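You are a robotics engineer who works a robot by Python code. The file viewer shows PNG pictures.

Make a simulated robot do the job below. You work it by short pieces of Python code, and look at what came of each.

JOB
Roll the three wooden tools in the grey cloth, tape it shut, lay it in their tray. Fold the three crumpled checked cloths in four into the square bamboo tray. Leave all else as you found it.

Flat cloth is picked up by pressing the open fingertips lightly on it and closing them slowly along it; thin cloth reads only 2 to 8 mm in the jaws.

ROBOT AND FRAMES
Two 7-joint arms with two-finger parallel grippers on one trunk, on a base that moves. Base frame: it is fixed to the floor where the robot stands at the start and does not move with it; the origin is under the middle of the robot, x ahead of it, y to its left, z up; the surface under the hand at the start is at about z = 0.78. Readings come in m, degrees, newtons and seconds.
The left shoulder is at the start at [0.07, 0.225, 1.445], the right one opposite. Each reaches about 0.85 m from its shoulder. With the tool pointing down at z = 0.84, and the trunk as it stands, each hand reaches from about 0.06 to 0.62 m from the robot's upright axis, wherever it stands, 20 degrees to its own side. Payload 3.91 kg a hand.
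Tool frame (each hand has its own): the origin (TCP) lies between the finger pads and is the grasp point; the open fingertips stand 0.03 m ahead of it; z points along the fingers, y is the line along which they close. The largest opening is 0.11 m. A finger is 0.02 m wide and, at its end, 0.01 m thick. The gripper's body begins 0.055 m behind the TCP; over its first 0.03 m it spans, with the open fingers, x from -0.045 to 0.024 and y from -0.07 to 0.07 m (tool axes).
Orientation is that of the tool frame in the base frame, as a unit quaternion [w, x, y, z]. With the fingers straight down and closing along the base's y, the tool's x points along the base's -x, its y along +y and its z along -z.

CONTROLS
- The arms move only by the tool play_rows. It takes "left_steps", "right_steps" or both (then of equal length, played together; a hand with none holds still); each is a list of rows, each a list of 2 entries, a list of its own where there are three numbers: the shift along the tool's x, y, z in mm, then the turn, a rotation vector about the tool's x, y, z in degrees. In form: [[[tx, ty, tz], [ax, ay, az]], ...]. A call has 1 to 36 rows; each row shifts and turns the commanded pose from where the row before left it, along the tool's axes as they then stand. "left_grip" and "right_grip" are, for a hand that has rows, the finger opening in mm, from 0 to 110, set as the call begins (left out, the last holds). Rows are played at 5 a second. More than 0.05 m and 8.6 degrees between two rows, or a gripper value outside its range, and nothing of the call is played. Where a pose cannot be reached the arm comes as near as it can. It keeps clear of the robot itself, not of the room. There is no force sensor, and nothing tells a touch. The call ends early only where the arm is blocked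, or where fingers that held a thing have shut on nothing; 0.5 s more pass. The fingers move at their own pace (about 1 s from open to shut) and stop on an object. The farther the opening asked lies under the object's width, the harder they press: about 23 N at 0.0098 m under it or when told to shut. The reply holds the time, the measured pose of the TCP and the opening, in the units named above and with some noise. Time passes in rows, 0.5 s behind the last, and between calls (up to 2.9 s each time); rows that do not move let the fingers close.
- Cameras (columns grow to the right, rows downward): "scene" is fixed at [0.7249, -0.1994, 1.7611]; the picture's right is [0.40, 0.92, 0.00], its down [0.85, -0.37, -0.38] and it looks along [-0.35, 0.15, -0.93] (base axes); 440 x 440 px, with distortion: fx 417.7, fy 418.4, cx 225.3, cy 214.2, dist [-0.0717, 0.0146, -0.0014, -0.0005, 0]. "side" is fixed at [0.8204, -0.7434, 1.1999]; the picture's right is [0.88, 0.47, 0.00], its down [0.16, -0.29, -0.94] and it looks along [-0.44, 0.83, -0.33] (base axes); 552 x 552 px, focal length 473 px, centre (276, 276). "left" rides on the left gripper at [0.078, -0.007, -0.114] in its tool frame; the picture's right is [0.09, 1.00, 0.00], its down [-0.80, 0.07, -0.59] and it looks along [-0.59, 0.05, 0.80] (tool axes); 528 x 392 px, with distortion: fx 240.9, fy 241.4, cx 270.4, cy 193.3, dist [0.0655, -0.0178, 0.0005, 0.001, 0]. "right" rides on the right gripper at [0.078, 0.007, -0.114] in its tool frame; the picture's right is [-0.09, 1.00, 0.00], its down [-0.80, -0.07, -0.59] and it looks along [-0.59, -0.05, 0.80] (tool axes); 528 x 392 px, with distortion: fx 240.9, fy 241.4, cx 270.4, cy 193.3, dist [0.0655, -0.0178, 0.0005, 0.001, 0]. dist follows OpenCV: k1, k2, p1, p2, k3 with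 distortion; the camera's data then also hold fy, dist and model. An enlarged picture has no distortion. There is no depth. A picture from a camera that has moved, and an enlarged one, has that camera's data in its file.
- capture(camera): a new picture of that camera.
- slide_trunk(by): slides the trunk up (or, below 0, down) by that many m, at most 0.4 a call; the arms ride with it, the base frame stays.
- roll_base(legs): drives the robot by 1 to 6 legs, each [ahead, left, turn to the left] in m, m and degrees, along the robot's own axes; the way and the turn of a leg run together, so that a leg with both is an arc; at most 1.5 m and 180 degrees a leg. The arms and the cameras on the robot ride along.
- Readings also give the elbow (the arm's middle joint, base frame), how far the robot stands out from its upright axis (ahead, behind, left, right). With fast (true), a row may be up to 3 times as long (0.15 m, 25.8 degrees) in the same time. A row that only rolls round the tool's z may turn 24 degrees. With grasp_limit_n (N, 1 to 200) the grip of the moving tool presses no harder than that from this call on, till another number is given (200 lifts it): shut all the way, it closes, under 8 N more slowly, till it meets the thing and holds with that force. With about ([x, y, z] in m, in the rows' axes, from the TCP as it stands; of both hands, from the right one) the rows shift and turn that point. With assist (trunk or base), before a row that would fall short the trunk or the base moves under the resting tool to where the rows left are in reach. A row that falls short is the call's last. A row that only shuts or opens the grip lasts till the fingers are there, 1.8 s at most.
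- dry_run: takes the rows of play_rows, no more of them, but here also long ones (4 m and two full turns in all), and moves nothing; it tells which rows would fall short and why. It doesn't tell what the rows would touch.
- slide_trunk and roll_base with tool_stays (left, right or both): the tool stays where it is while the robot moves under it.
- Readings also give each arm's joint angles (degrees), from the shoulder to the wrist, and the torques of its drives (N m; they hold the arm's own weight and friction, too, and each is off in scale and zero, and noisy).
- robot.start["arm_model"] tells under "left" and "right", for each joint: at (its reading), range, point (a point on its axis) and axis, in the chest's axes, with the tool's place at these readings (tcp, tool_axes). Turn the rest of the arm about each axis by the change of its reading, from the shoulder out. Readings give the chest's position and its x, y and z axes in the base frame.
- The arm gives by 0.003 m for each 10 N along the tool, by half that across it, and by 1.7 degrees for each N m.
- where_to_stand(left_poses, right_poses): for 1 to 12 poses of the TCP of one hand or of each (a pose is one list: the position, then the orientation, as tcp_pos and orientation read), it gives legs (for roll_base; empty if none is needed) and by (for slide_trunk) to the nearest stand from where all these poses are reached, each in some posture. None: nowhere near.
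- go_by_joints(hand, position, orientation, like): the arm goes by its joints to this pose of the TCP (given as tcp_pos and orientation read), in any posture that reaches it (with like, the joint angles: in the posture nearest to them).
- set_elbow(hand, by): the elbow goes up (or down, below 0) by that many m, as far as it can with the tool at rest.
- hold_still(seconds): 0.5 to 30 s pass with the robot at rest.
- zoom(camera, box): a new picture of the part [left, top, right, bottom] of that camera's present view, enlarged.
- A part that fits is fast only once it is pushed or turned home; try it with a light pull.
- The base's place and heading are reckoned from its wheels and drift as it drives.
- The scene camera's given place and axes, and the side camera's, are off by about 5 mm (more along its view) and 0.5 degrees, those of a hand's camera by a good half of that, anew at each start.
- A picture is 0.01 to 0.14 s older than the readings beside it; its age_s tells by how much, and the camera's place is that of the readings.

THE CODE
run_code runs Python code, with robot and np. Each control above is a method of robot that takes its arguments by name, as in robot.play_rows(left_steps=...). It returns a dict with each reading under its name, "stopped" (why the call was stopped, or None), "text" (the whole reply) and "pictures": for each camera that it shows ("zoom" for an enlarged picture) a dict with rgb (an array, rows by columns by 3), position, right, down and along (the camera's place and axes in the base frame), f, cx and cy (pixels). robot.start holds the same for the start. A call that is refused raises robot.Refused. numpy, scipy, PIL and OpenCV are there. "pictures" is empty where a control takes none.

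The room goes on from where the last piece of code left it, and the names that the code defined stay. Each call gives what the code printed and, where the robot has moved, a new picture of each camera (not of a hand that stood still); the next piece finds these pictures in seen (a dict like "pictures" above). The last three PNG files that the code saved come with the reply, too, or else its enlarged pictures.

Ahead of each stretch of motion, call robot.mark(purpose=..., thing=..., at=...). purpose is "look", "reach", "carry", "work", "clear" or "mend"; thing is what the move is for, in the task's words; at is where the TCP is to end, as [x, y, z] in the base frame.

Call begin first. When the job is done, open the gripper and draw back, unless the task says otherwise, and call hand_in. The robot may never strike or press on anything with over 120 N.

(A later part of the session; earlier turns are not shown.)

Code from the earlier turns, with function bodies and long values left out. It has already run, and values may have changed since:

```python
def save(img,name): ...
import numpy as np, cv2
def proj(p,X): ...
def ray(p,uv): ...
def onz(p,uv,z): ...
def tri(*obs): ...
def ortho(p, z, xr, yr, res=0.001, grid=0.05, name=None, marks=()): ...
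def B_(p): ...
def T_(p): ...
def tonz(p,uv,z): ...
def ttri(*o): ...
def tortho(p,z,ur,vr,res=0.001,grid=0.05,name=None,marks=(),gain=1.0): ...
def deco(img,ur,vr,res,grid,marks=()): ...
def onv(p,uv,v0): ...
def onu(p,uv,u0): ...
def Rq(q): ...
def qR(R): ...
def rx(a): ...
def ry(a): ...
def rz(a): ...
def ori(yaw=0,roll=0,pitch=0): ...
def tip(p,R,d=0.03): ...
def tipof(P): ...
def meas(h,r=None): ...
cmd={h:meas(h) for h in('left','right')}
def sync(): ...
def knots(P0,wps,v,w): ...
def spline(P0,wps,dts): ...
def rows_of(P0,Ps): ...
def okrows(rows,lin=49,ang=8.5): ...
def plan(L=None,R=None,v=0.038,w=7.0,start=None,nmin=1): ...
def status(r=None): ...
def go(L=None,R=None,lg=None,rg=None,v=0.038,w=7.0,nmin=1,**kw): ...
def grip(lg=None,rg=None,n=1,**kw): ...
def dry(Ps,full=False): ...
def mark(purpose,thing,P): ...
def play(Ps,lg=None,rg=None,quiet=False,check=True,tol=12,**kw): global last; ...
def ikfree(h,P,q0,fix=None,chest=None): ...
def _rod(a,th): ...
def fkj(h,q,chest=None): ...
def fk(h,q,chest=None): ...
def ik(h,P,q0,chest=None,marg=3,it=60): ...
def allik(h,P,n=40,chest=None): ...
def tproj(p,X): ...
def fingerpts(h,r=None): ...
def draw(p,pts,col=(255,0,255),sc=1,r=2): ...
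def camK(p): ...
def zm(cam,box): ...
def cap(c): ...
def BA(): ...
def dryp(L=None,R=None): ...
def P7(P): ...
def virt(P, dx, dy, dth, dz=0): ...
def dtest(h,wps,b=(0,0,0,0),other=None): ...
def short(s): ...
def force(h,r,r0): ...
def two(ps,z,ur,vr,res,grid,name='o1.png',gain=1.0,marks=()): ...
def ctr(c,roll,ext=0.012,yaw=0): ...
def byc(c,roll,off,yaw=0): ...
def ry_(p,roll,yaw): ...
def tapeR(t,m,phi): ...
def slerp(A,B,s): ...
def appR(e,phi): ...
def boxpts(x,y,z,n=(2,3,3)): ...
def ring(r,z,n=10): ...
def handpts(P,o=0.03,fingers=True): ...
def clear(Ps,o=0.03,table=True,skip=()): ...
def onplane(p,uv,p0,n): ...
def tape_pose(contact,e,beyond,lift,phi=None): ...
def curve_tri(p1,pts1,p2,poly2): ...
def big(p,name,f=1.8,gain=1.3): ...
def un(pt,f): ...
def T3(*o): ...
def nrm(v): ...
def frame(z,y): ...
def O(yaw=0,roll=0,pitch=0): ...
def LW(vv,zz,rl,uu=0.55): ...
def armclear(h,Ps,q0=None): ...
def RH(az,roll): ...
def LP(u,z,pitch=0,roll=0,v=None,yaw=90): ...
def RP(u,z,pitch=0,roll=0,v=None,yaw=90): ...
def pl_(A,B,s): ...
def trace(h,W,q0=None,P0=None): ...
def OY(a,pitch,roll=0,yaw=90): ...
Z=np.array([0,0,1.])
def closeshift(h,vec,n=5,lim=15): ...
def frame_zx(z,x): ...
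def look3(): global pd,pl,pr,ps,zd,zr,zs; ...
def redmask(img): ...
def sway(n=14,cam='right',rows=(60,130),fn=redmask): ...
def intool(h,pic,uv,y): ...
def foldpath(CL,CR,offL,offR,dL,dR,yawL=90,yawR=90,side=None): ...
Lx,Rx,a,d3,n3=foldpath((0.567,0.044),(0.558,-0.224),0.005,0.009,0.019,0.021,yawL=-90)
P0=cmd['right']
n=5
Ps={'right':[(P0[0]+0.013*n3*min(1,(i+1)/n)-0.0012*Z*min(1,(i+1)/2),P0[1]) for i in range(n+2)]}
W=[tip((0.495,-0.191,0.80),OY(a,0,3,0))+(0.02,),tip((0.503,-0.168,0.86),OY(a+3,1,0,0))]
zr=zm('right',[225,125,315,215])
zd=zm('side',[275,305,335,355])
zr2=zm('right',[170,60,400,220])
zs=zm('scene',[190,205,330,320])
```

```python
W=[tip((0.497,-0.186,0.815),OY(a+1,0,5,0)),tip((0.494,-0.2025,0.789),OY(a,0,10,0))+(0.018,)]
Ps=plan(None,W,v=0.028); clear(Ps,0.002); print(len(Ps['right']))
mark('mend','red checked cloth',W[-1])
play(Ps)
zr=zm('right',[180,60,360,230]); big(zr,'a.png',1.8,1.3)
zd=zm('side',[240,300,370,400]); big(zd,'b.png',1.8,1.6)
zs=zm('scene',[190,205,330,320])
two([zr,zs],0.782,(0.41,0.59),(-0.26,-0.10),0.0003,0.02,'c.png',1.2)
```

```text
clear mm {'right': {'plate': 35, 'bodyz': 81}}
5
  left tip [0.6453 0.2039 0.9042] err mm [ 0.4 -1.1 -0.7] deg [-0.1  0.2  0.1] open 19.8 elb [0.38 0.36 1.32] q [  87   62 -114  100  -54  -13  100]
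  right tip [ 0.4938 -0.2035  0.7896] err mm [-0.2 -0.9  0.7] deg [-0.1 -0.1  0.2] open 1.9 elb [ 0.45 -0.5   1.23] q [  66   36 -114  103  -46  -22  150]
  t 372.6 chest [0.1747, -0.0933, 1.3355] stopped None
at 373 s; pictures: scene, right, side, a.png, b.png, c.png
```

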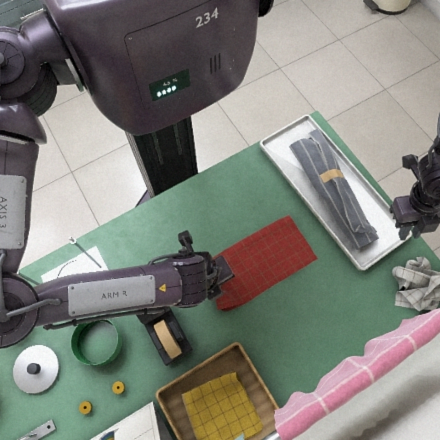

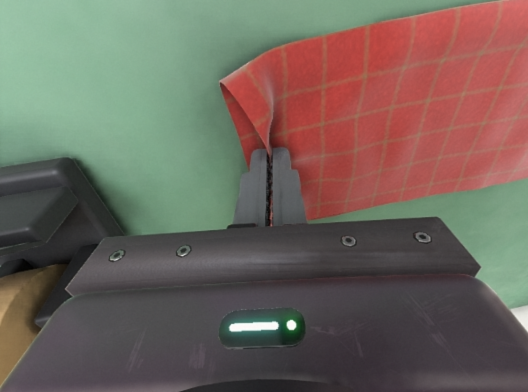

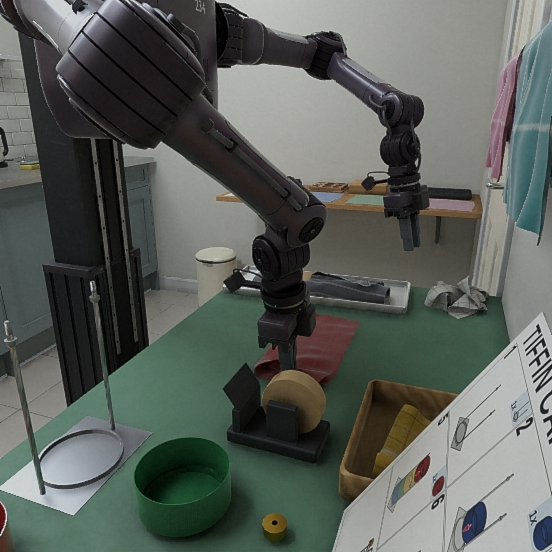

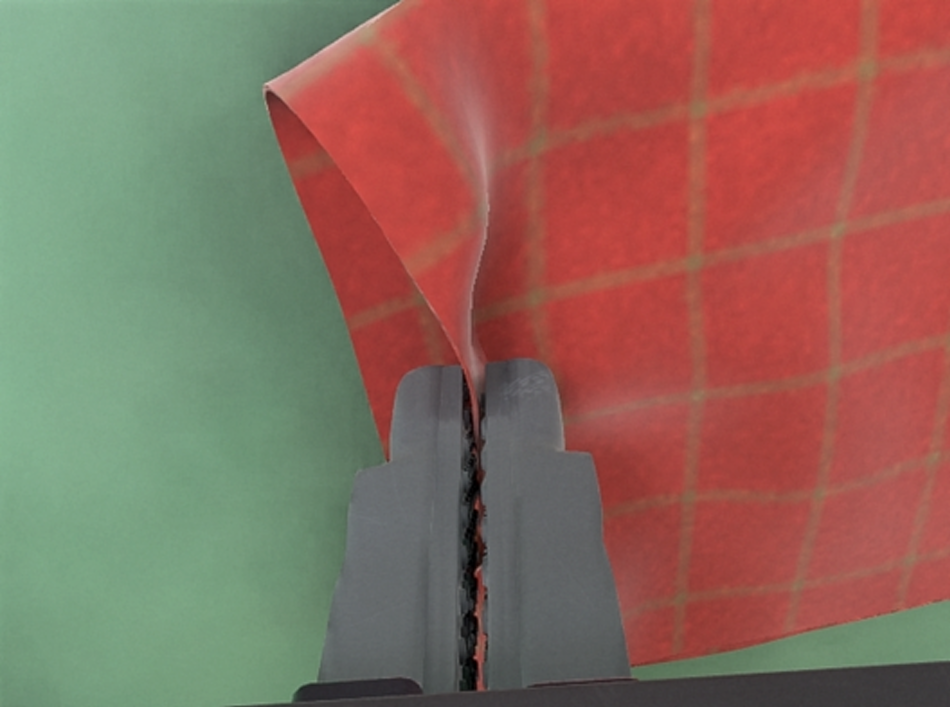

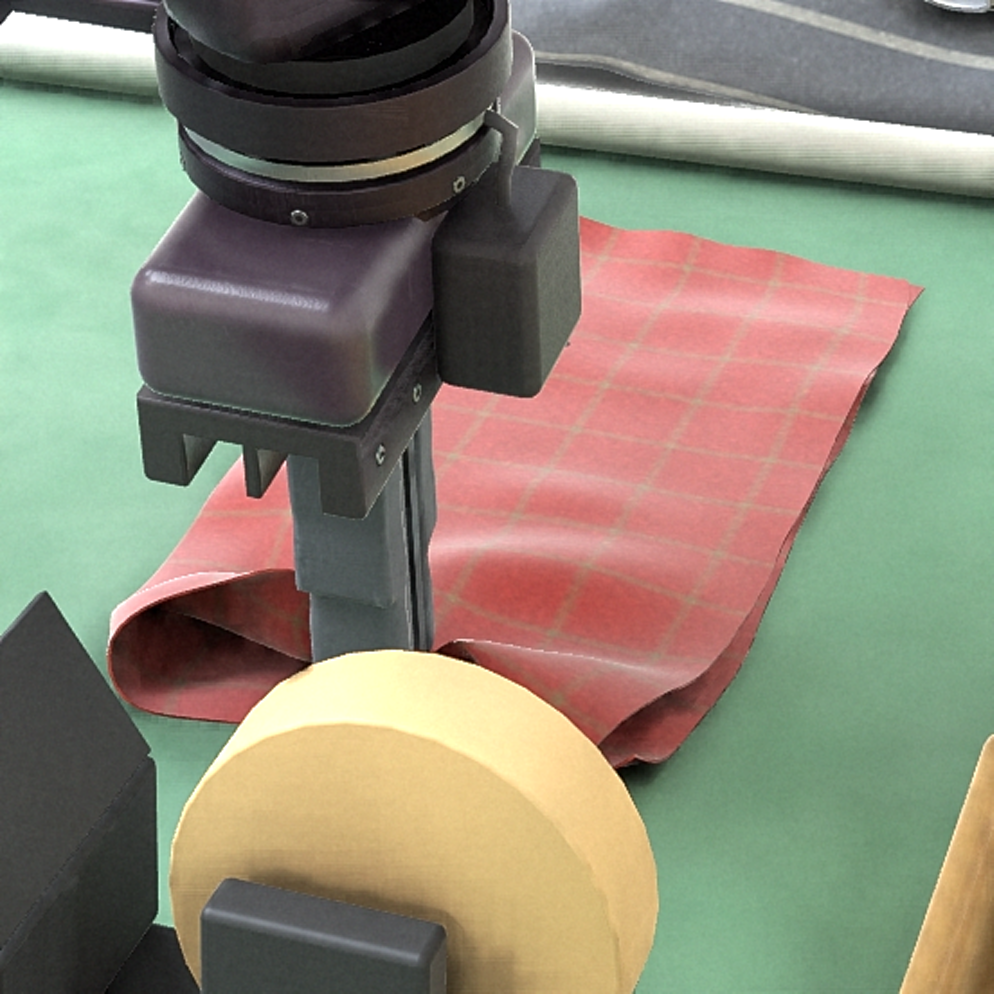

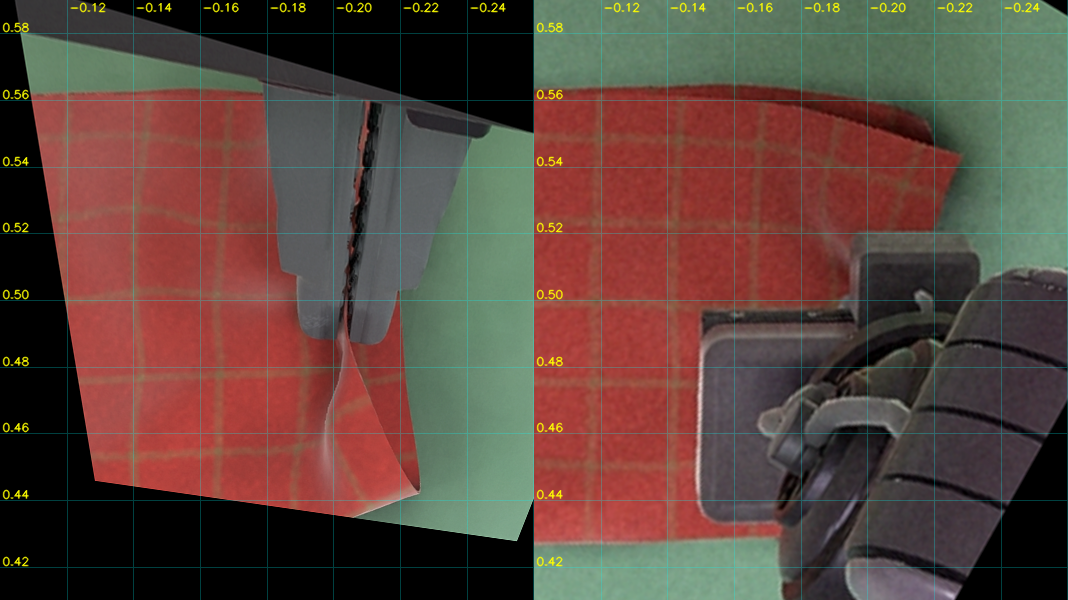

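```python
c0=tipof(cmd['right'])
Ps={'right':[tip((0.4942,-0.196,0.7895),OY(a,0,10,0)),tip((0.4944,-0.1893,0.790),OY(a,0,9,0)),tip((0.4944,-0.1893,0.788),OY(a,0,7,0)),tip((0.4944,-0.1893,0.784),OY(a,0,4.5,0)),tip((0.4944,-0.1893,0.781),OY(a,0,3,0)),tip((0.4944,-0.1893,0.7797),OY(a,0,2.6,0))]}
mark('mend','red checked cloth',Ps['right'][-1])
play(Ps,rg=42)
print(np.round(fingerpts('right'),4))
zr=zm('right',[180,60,360,230]); big(zr,'a.png',1.8,1.3)
zd=zm('side',[240,300,370,400]); big(zd,'b.png',1.8,1.6)
```

```text
left tip [0.6452 0.2038 0.9042] err mm [ 0.3 -1.1 -0.7] deg [-0.1  0.2  0.1] open 19.8 elb [0.38 0.36 1.32] q [  87   62 -114  100  -54  -13  100]
  right tip [ 0.4947 -0.1896  0.7827] err mm [ 0.2 -0.2  3. ] deg [-0.2 -0.2  0.2] open 41.4 elb [ 0.47 -0.46  1.21] q [  65   26 -113   98  -56  -26  159]
  t 374.4 chest [0.1745, -0.0932, 1.3356] stopped None
[[ 0.4841 -0.21    0.7818]
 [ 0.4838 -0.22    0.7814]
 [ 0.5041 -0.2106  0.7819]
 [ 0.5038 -0.2206  0.7815]
 [ 0.4854 -0.1687  0.7836]
 [ 0.4857 -0.1587  0.784 ]
 [ 0.5053 -0.1693  0.7836]
 [ 0.5056 -0.1593  0.7841]]
at 374 s; pictures: scene, right, side, a.png, b.png
```

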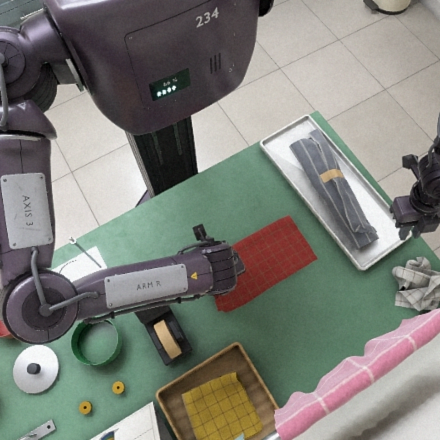

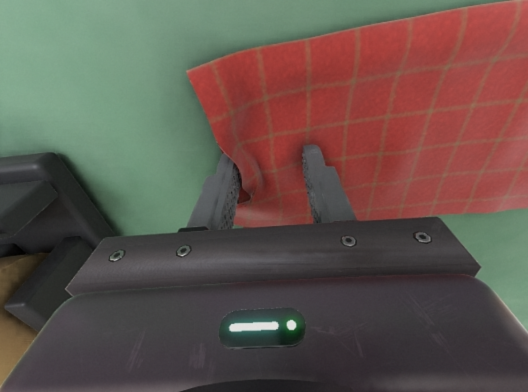

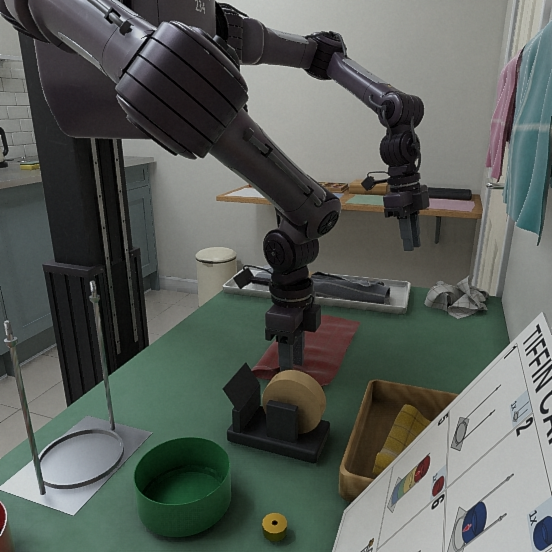

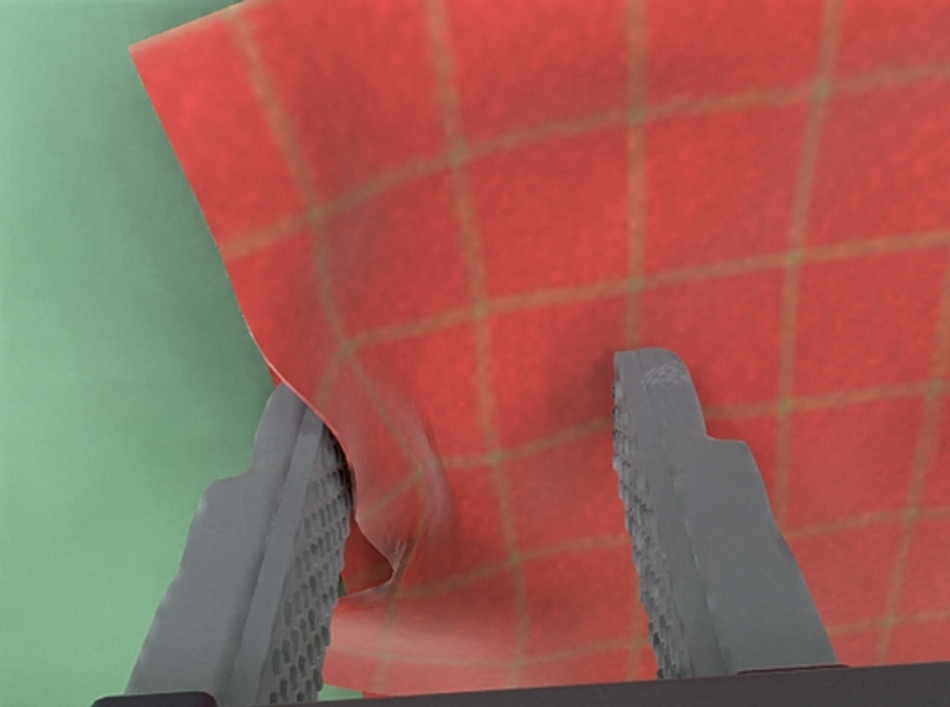

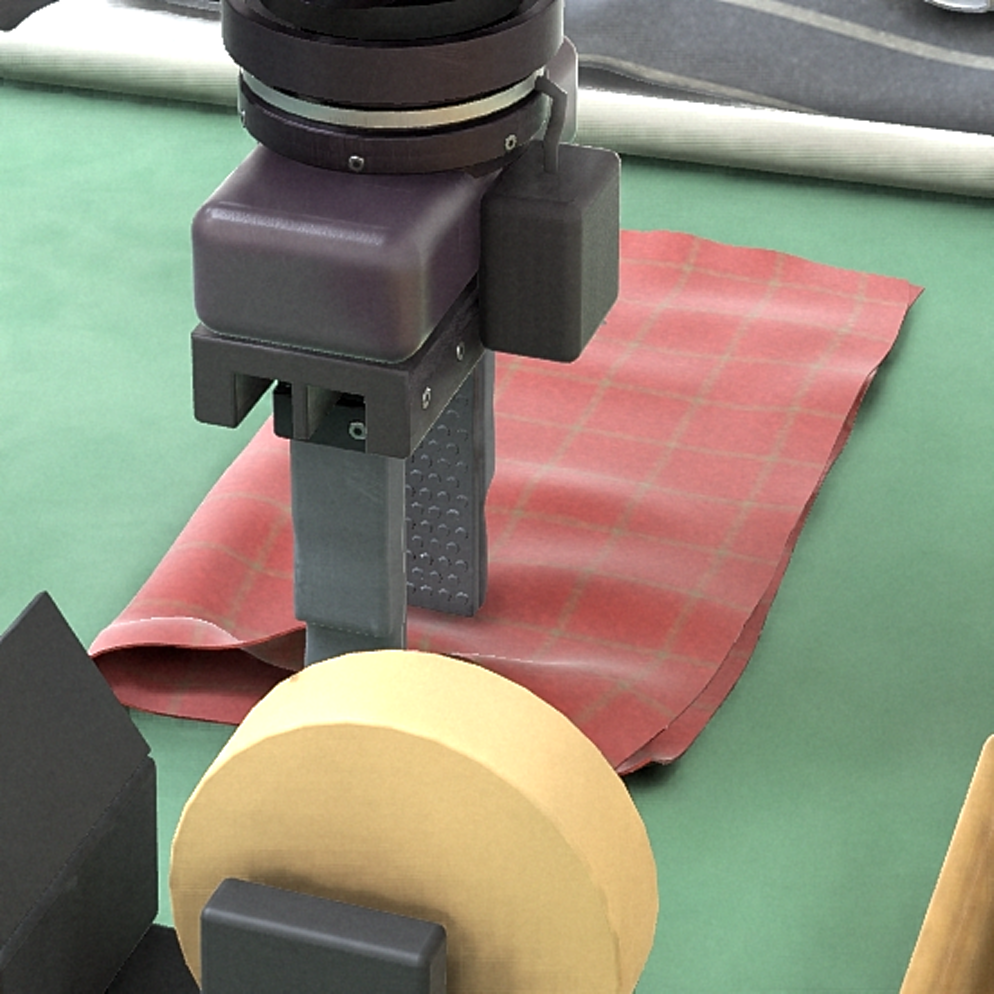

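```python
c0=tipof(cmd['right'])
Ps={'right':[tip(c0+0.011*n3*min(1,(i+1)/5)-0.0004*Z,OY(a,0,r,0)) for i,r in enumerate([2.1,2.1,2.5,3.3,4.5,5,5,5])]}
mark('mend','red checked cloth',Ps['right'][-1])
play(Ps,rg=0,grasp_limit_n=15)
zr=zm('right',[180,60,360,230]); big(zr,'a.png',1.8,1.3)
zd=zm('side',[240,300,370,400]); big(zd,'b.png',1.8,1.6)
```

```text
left tip [0.6451 0.204  0.9043] err mm [ 0.2 -0.9 -0.6] deg [-0.1  0.2  0.1] open 19.8 elb [0.38 0.36 1.32] q [  87   62 -114  100  -54  -13  100]
  right tip [ 0.4953 -0.1788  0.7827] err mm [ 0.5 -0.6  3.4] deg [ 0. -0. -0.] open 9.9 elb [ 0.47 -0.46  1.21] q [  66   27 -113   98  -53  -24  158]
  t 376.6 chest [0.1742, -0.0932, 1.3347] stopped None
at 377 s; pictures: scene, right, side, a.png, b.png
```

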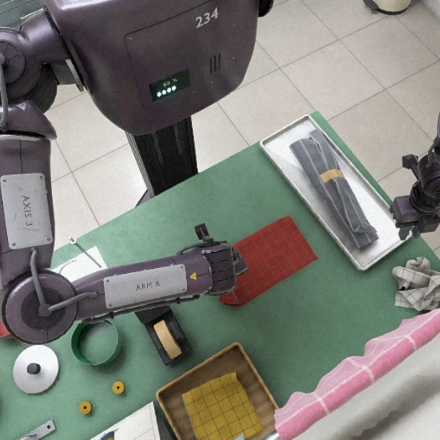

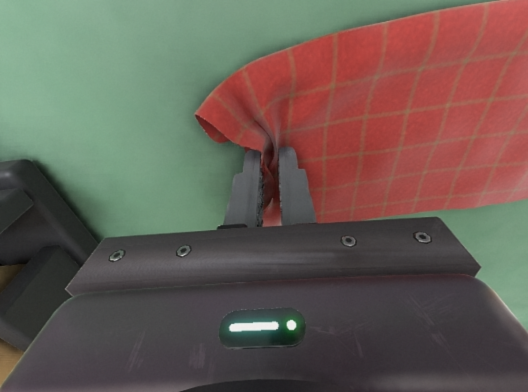

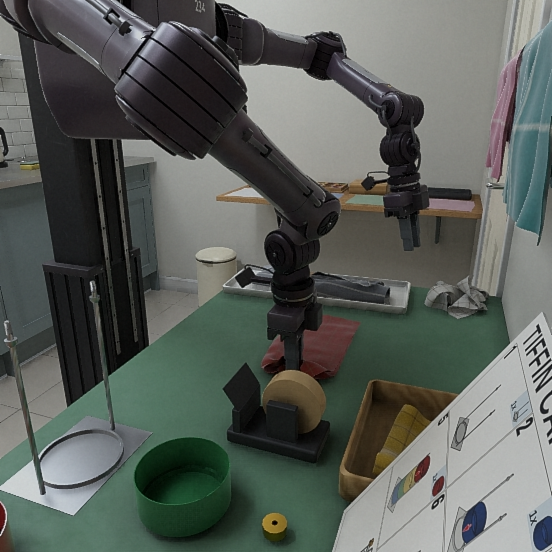

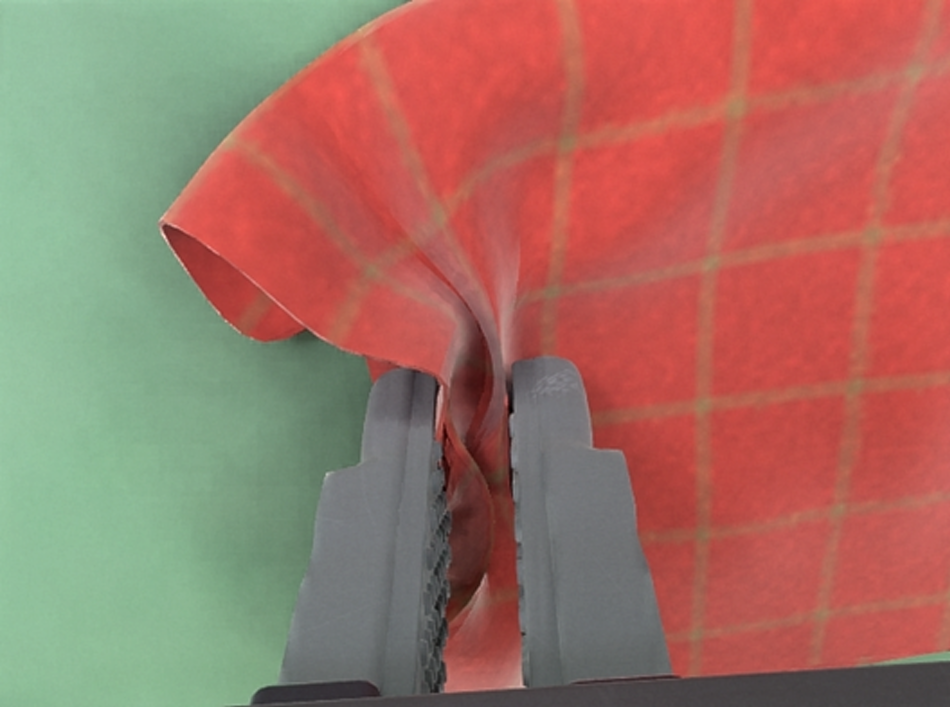

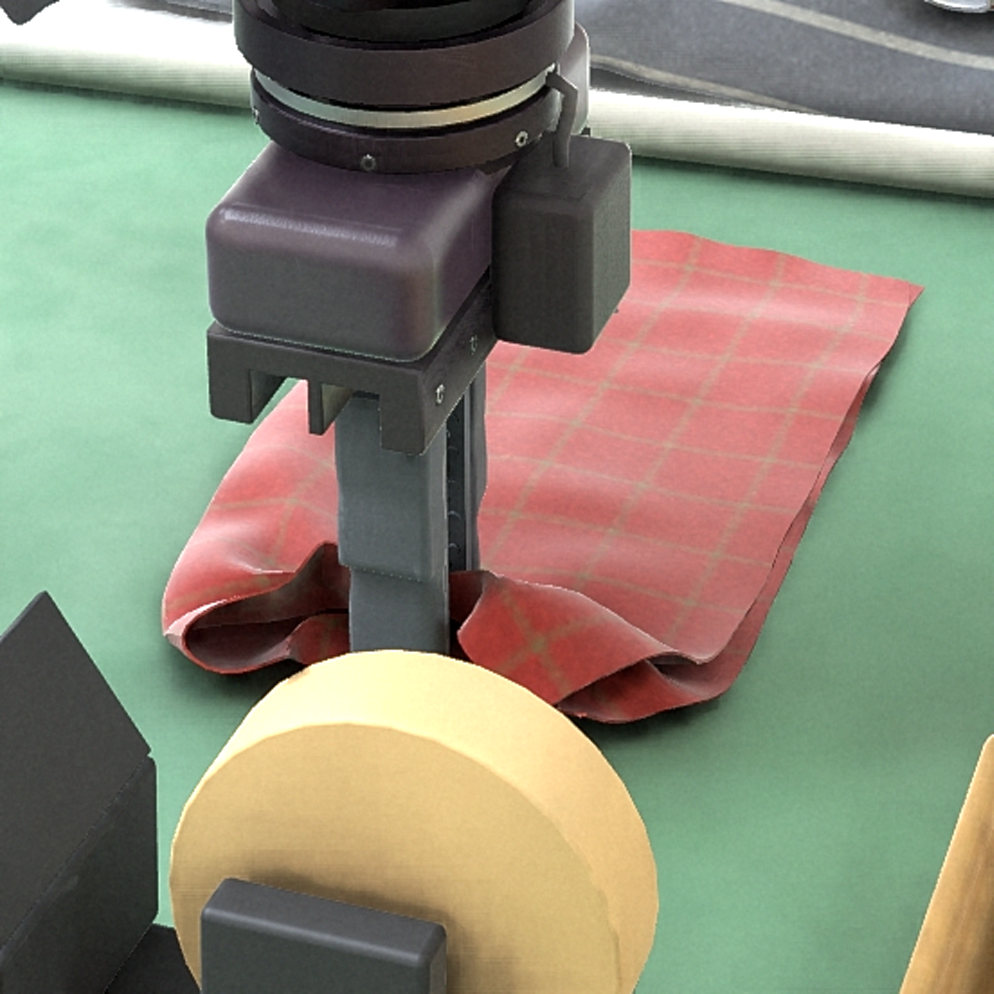

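```python
c0=tipof(cmd['right'])
Ps={'right':[tip(c0+0.002*n3+0.0012*Z,OY(a,0,5,0))]*3}
play(Ps,rg=0,grasp_limit_n=28)
zr=zm('right',[180,60,360,230]); big(zr,'a.png',1.8,1.3)
```

```text
left tip [0.6452 0.2038 0.9043] err mm [ 0.3 -1.1 -0.6] deg [-0.1  0.2  0.1] open 19.8 elb [0.38 0.36 1.32] q [  87   63 -114  100  -54  -13  100]
  right tip [ 0.4948 -0.1772  0.7825] err mm [-0.1 -0.8  2. ] deg [-0.2 -0.   0.1] open 3.4 elb [ 0.47 -0.46  1.21] q [  65   26 -113   98  -54  -24  158]
  t 377.4 chest [0.1745, -0.0934, 1.3347] stopped None
at 377 s; pictures: scene, right, side, a.png
```

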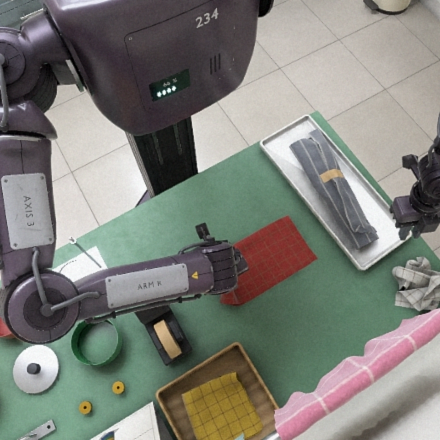

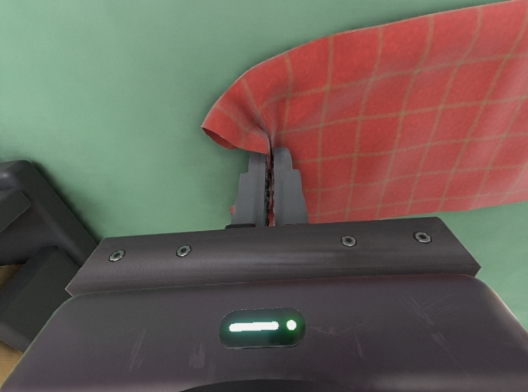

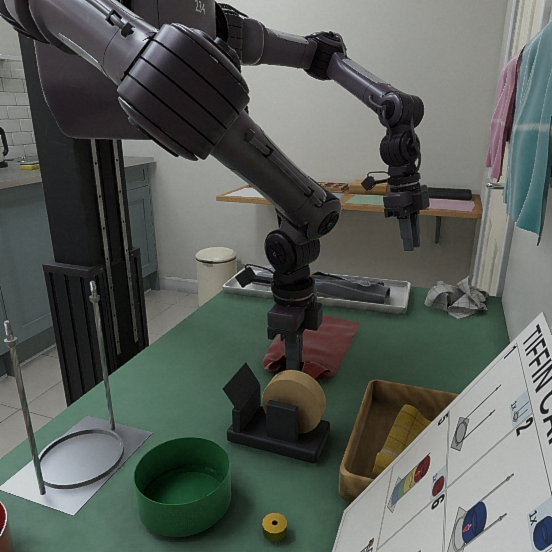

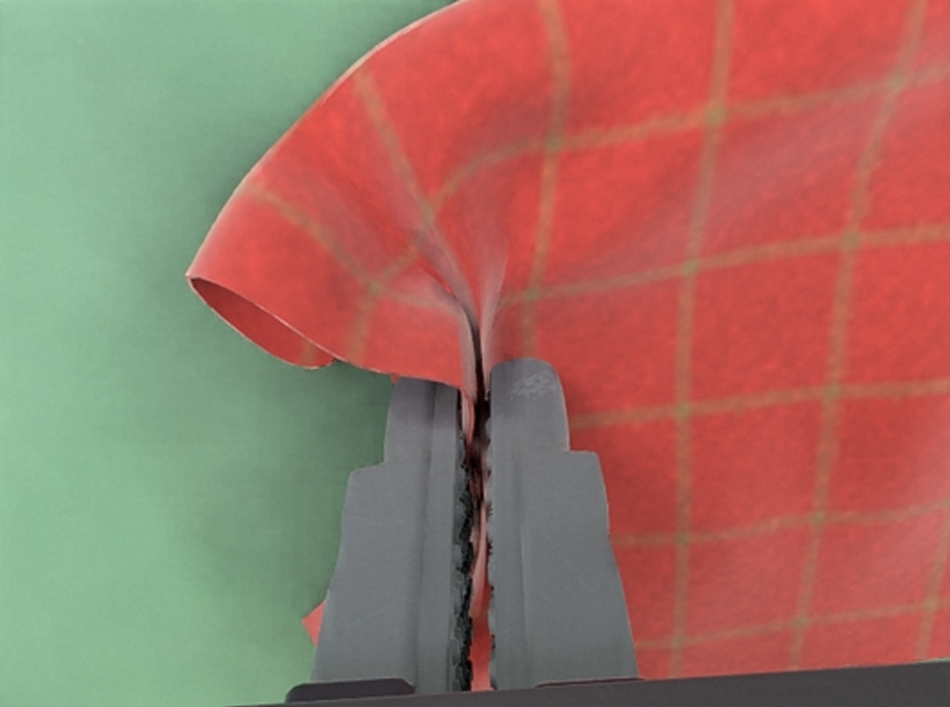

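```python
W=[tip((0.495,-0.175,0.80),OY(a,0,4,0))+(0.02,),tip((0.502,-0.156,0.85),OY(a+3,1,0,0))]
mark('carry','red checked cloth',tip((0.718,-0.39,0.94),O(0,-5,9)))
go(None,W,v=0.03)
zr=zm('right',[160,40,400,230]); big(zr,'a.png',1.8,1.3)
zd=zm('side',[240,280,370,400]); big(zd,'b.png',1.8,1.6)
```

```text
left tip [0.6451 0.2036 0.9044] err mm [ 0.2 -1.3 -0.5] deg [-0.1  0.2  0.1] open 19.8 elb [0.38 0.36 1.32] q [  87   62 -114  100  -54  -13  100]
  right tip [ 0.5024 -0.1562  0.851 ] err mm [ 0.5 -0.2  1. ] deg [-0.1  0.1  0.1] open 3.0 elb [ 0.5  -0.43  1.24] q [  72   20 -108  103  -69  -22  170]
  t 378.7 chest [0.1747, -0.0929, 1.3354] stopped None
at 379 s; pictures: scene, right, side, a.png, b.png
```

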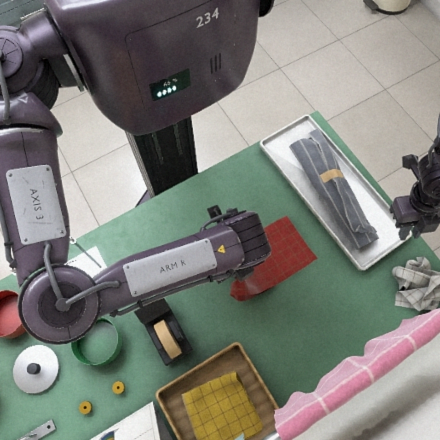

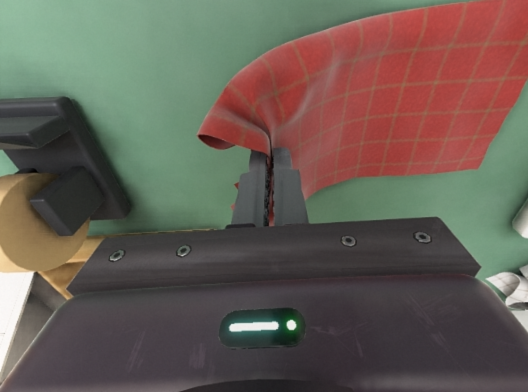

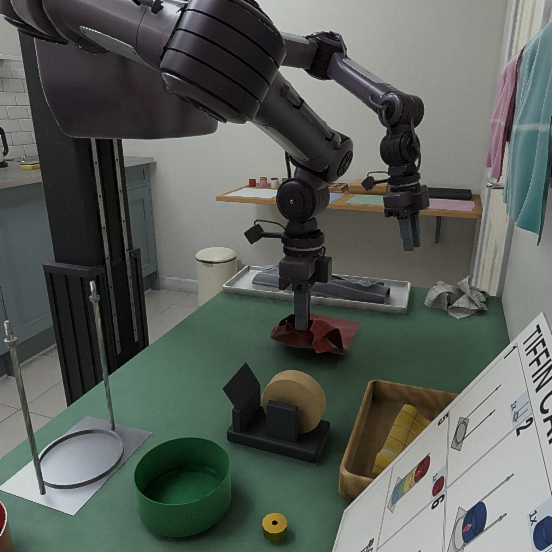

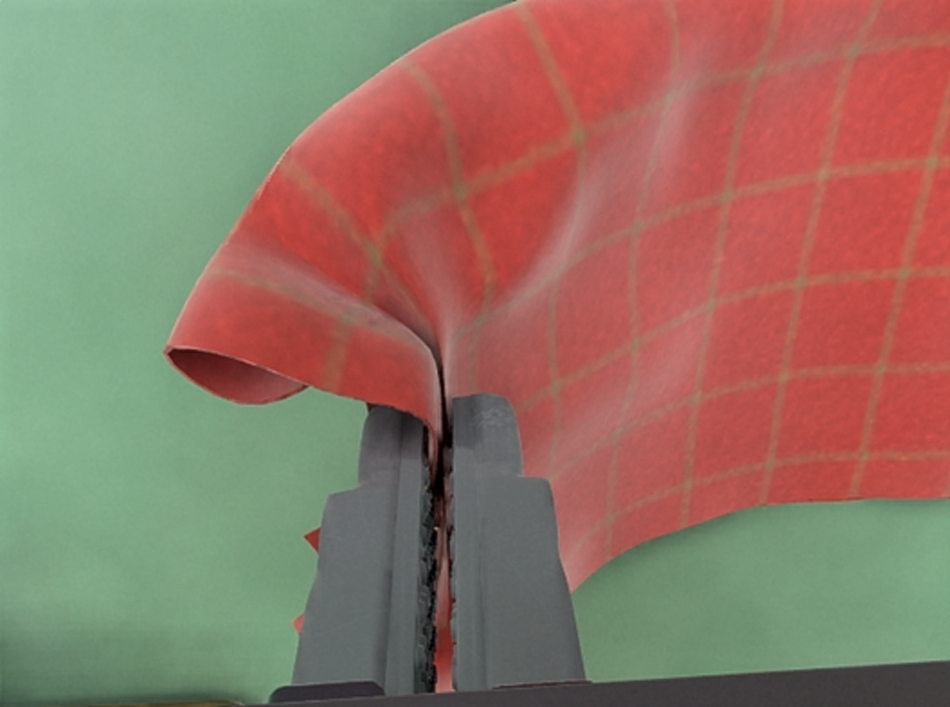

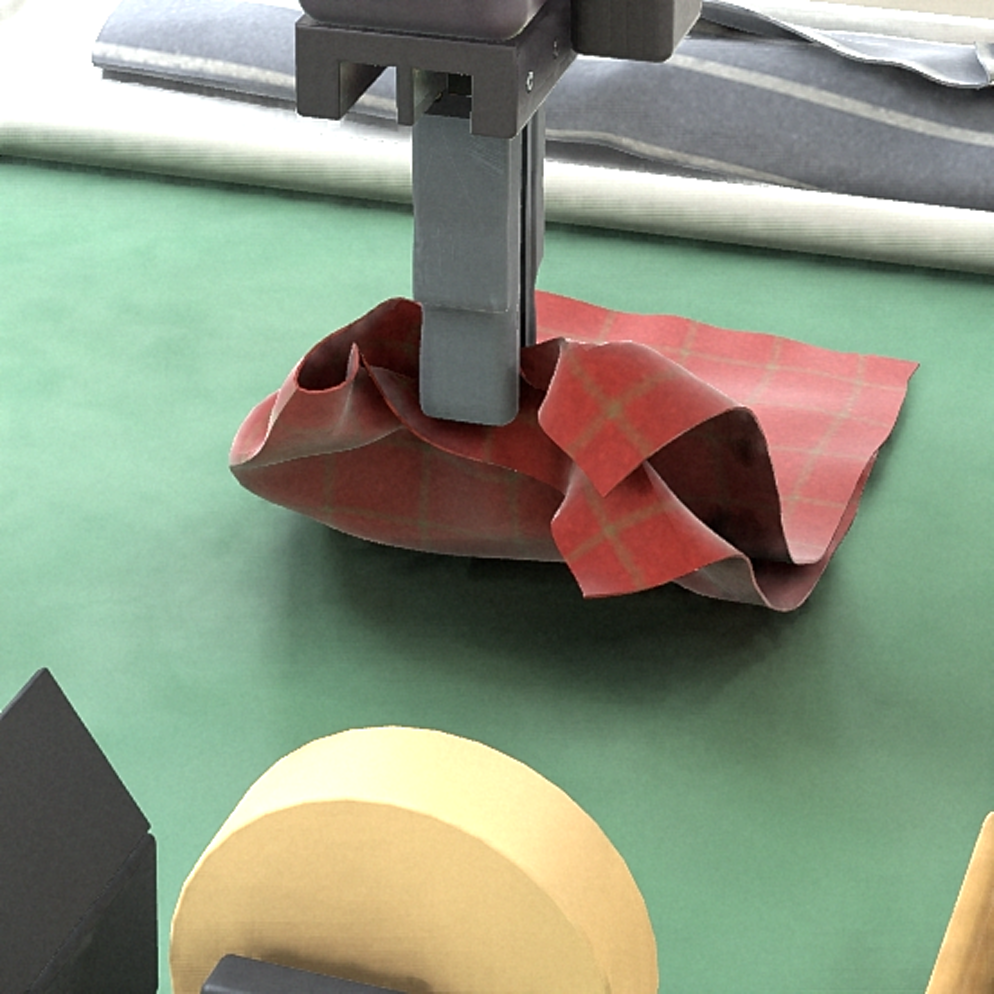

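```python
zd=zm('side',[335,375,465,505]); big(zd,'a.png',1.6,1.6)
zs=zm('scene',[150,320,290,440]); big(zs,'b.png',1.8,1.2)
two([zs],0.793,(0.62,0.85),(-0.45,-0.21),0.0004,0.02,'c.png',1.2)
```

```text
at 379 s; pictures: a.png, b.png, c.png
```

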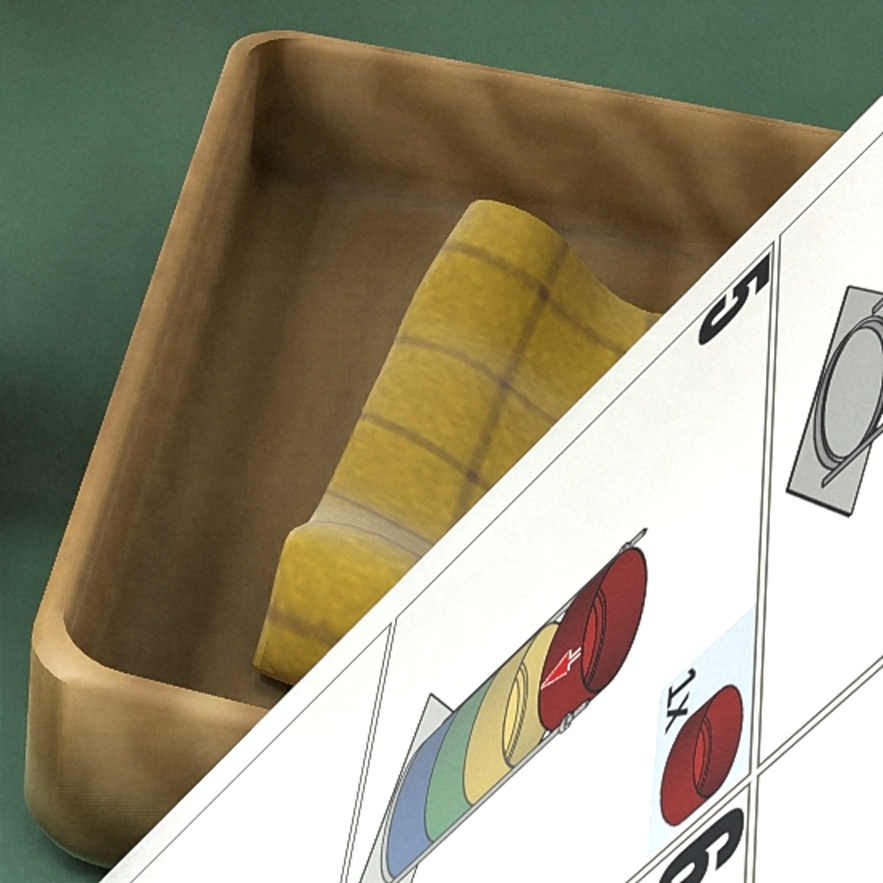

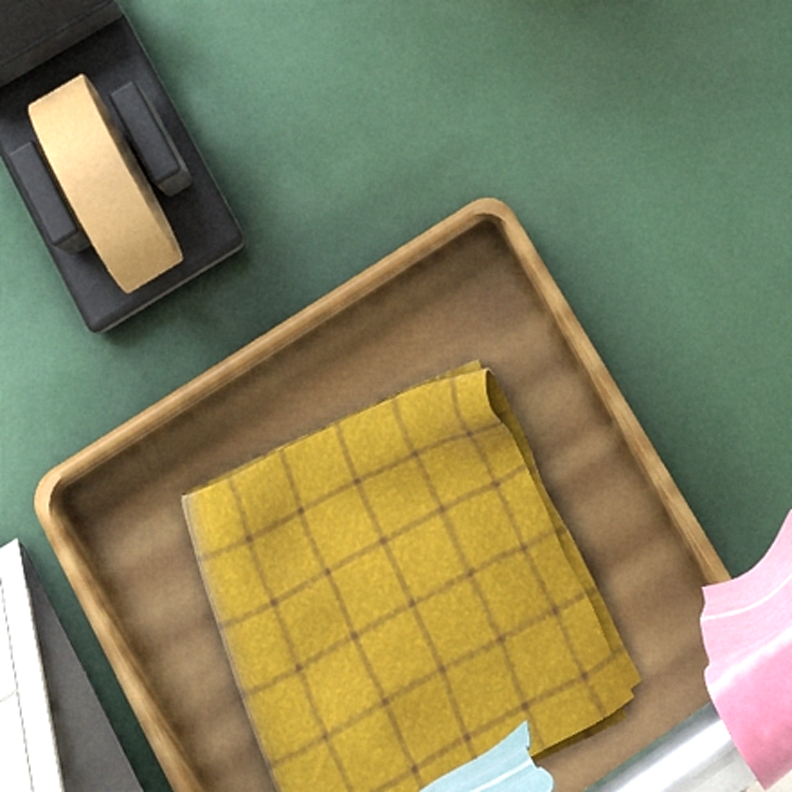

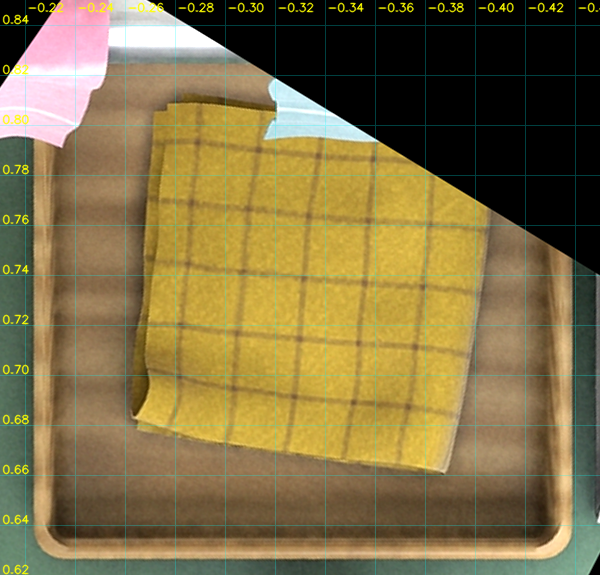

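```python
W=[tip((0.545,-0.08,0.95),OY(16,3,0,0)),tip((0.64,-0.10,1.02),OY(12,8,0,0)),tip((0.708,-0.15,1.03),O(5,0,10)),tip((0.712,-0.235,1.012),O(3,0,10))]
Ps=plan(None,W,v=0.03); clear(Ps,0.003); print(len(Ps['right'])); armclear('right',Ps['right'])
print(dtest('right',W))
```

```text
clear mm {'right': {'towels': 6, 'bodyz': 166}}
16
right forearm clear mm {'towels': 21} q end [ 92.  28. -99.  86. -77.  -6. 144.] 0.0
ok
at 379 s; pictures: scene, side
```

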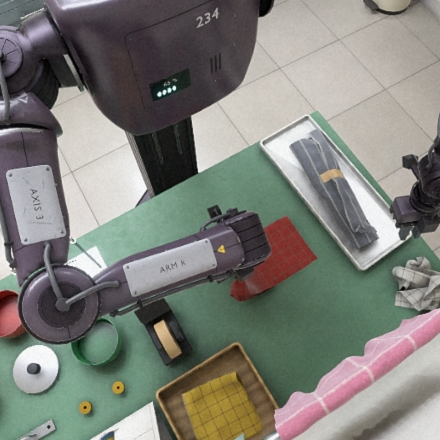

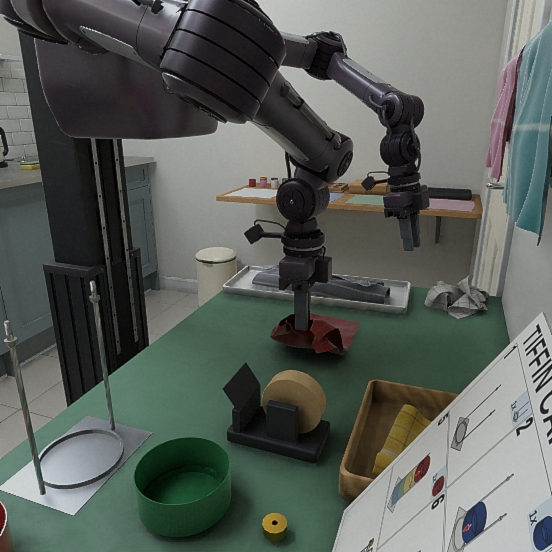

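```python
play(Ps)
zd=zm('side',[330,215,520,440]); big(zd,'a.png',1.8,1.6)
pr=cap('right'); big(pr,'b.png',1.8,1.2)
zs=zm('scene',[170,280,330,440]); big(zs,'c.png',1.8,1.2)
```

```text
left tip [0.6454 0.2042 0.904 ] err mm [ 0.5 -0.8 -0.9] deg [-0.1  0.2  0.2] open 19.8 elb [0.38 0.36 1.32] q [  89   62 -116  101  -54  -12  101]
  right tip [ 0.712  -0.2352  1.0123] err mm [-0.1 -0.1  0.3] deg [-0.2 -0.1 -0.1] open 3.0 elb [ 0.5  -0.46  1.38] q [ 100   27 -110   90  -70    0  149]
  t 382.9 chest [0.1757, -0.0929, 1.336] stopped None
at 383 s; pictures: scene, right, side, a.png, b.png, c.png
```

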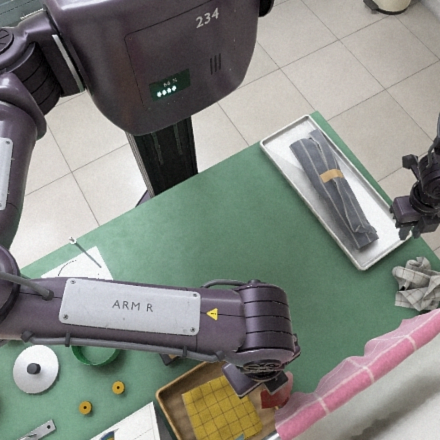

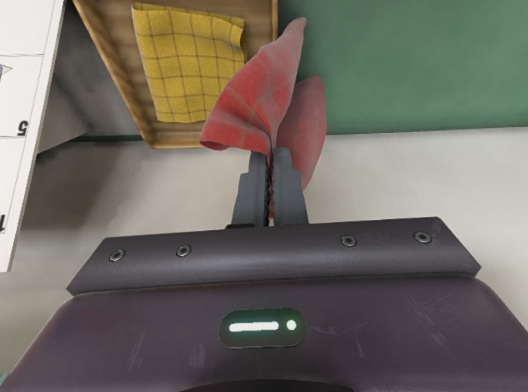

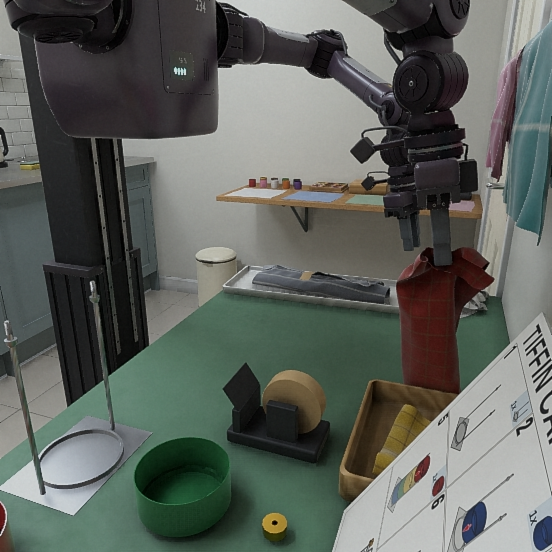

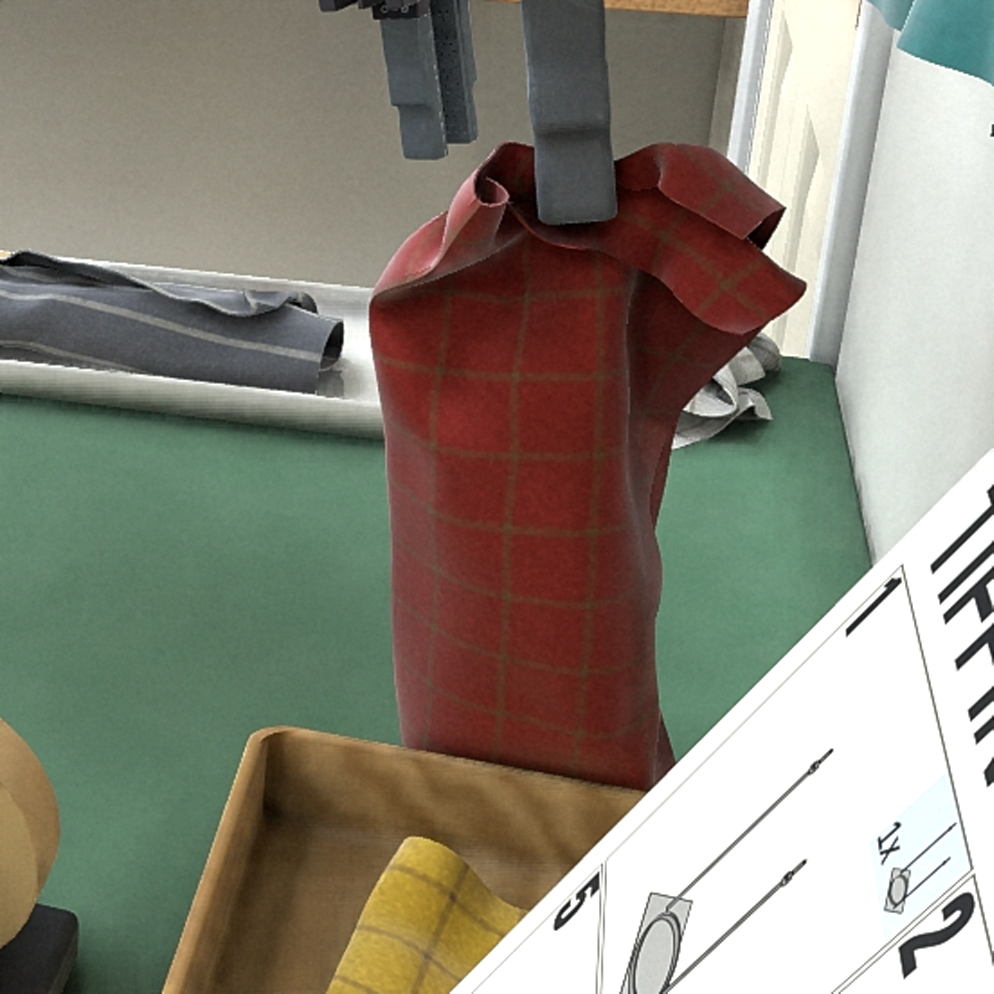

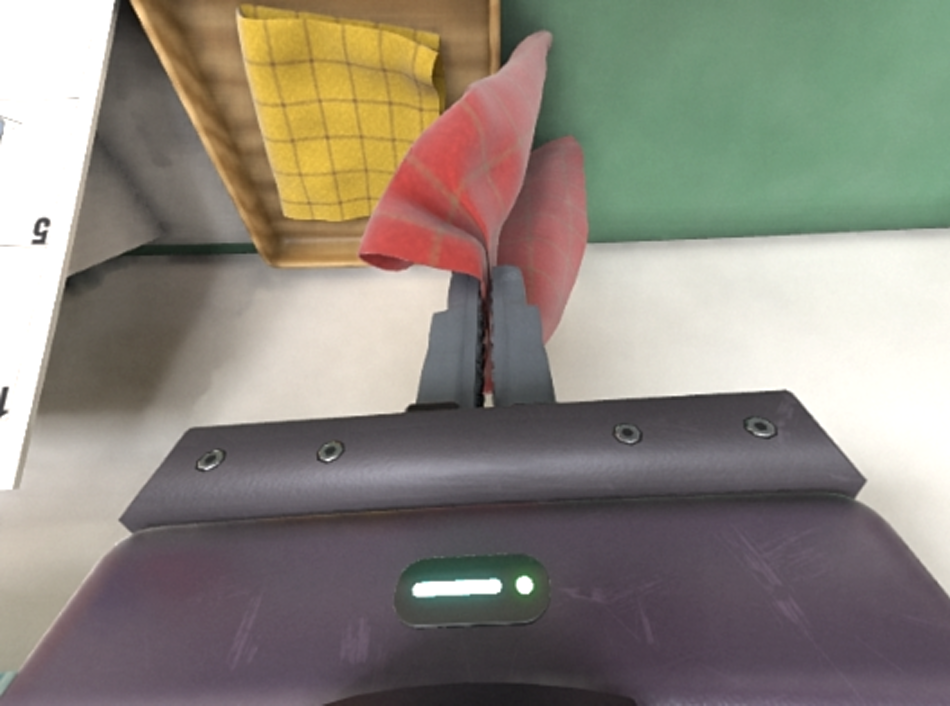

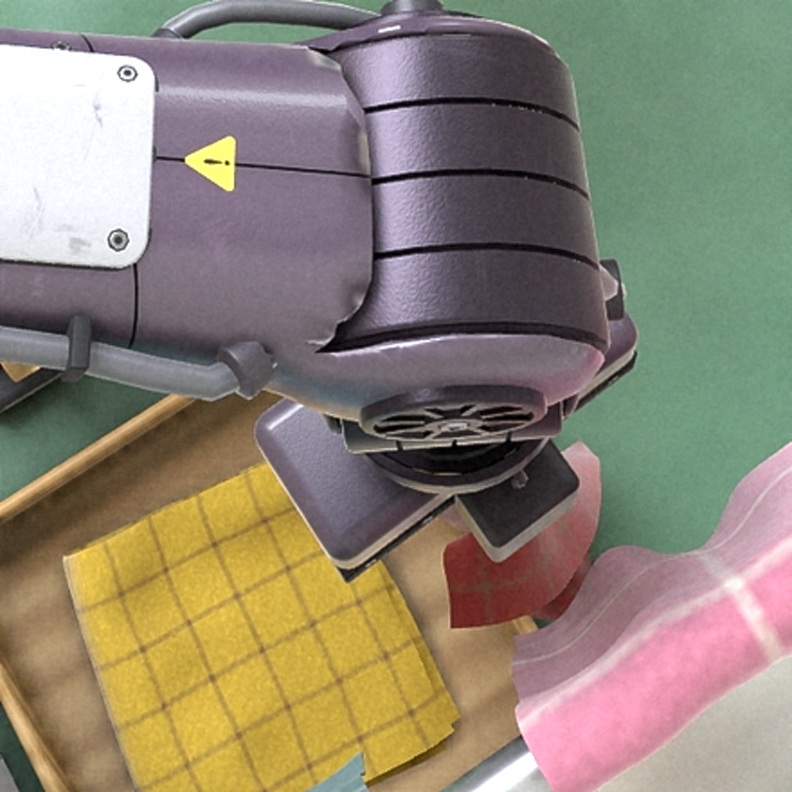

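```python
W=[tip((0.713,-0.31,0.972),O(3,0,10)),tip((0.714,-0.365,0.942),O(3,-4,9))]
Ps=plan(None,W,v=0.022); clear(Ps,0.003); print(len(Ps['right'])); armclear('right',Ps['right'])
play(Ps)
zd=zm('side',[330,265,520,470]); big(zd,'a.png',1.8,1.6)
pr=cap('right'); big(pr,'b.png',1.8,1.2)
zs=zm('scene',[150,320,290,440]); big(zs,'c.png',1.8,1.2)
```

```text
clear mm {'right': {'towels': 6, 'bodyz': 237}}
8
right forearm clear mm {'towels': 15} q end [  96.   38. -119.   86.  -62.   -3.  134.] 0.1
  left tip [0.6454 0.2034 0.9044] err mm [ 0.5 -1.6 -0.5] deg [-0.1  0.1  0.1] open 19.8 elb [0.38 0.36 1.32] q [  89   62 -116  101  -54  -12  101]
  right tip [ 0.7134 -0.3644  0.9424] err mm [-0.7  0.4  0.4] deg [ 0.3 -0.1  0.1] open 3.0 elb [ 0.47 -0.52  1.35] q [  96   40 -118   87  -62   -4  134]
  t 386.0 chest [0.1756, -0.094, 1.3339] stopped None
at 386 s; pictures: scene, right, side, a.png, b.png, c.png
```

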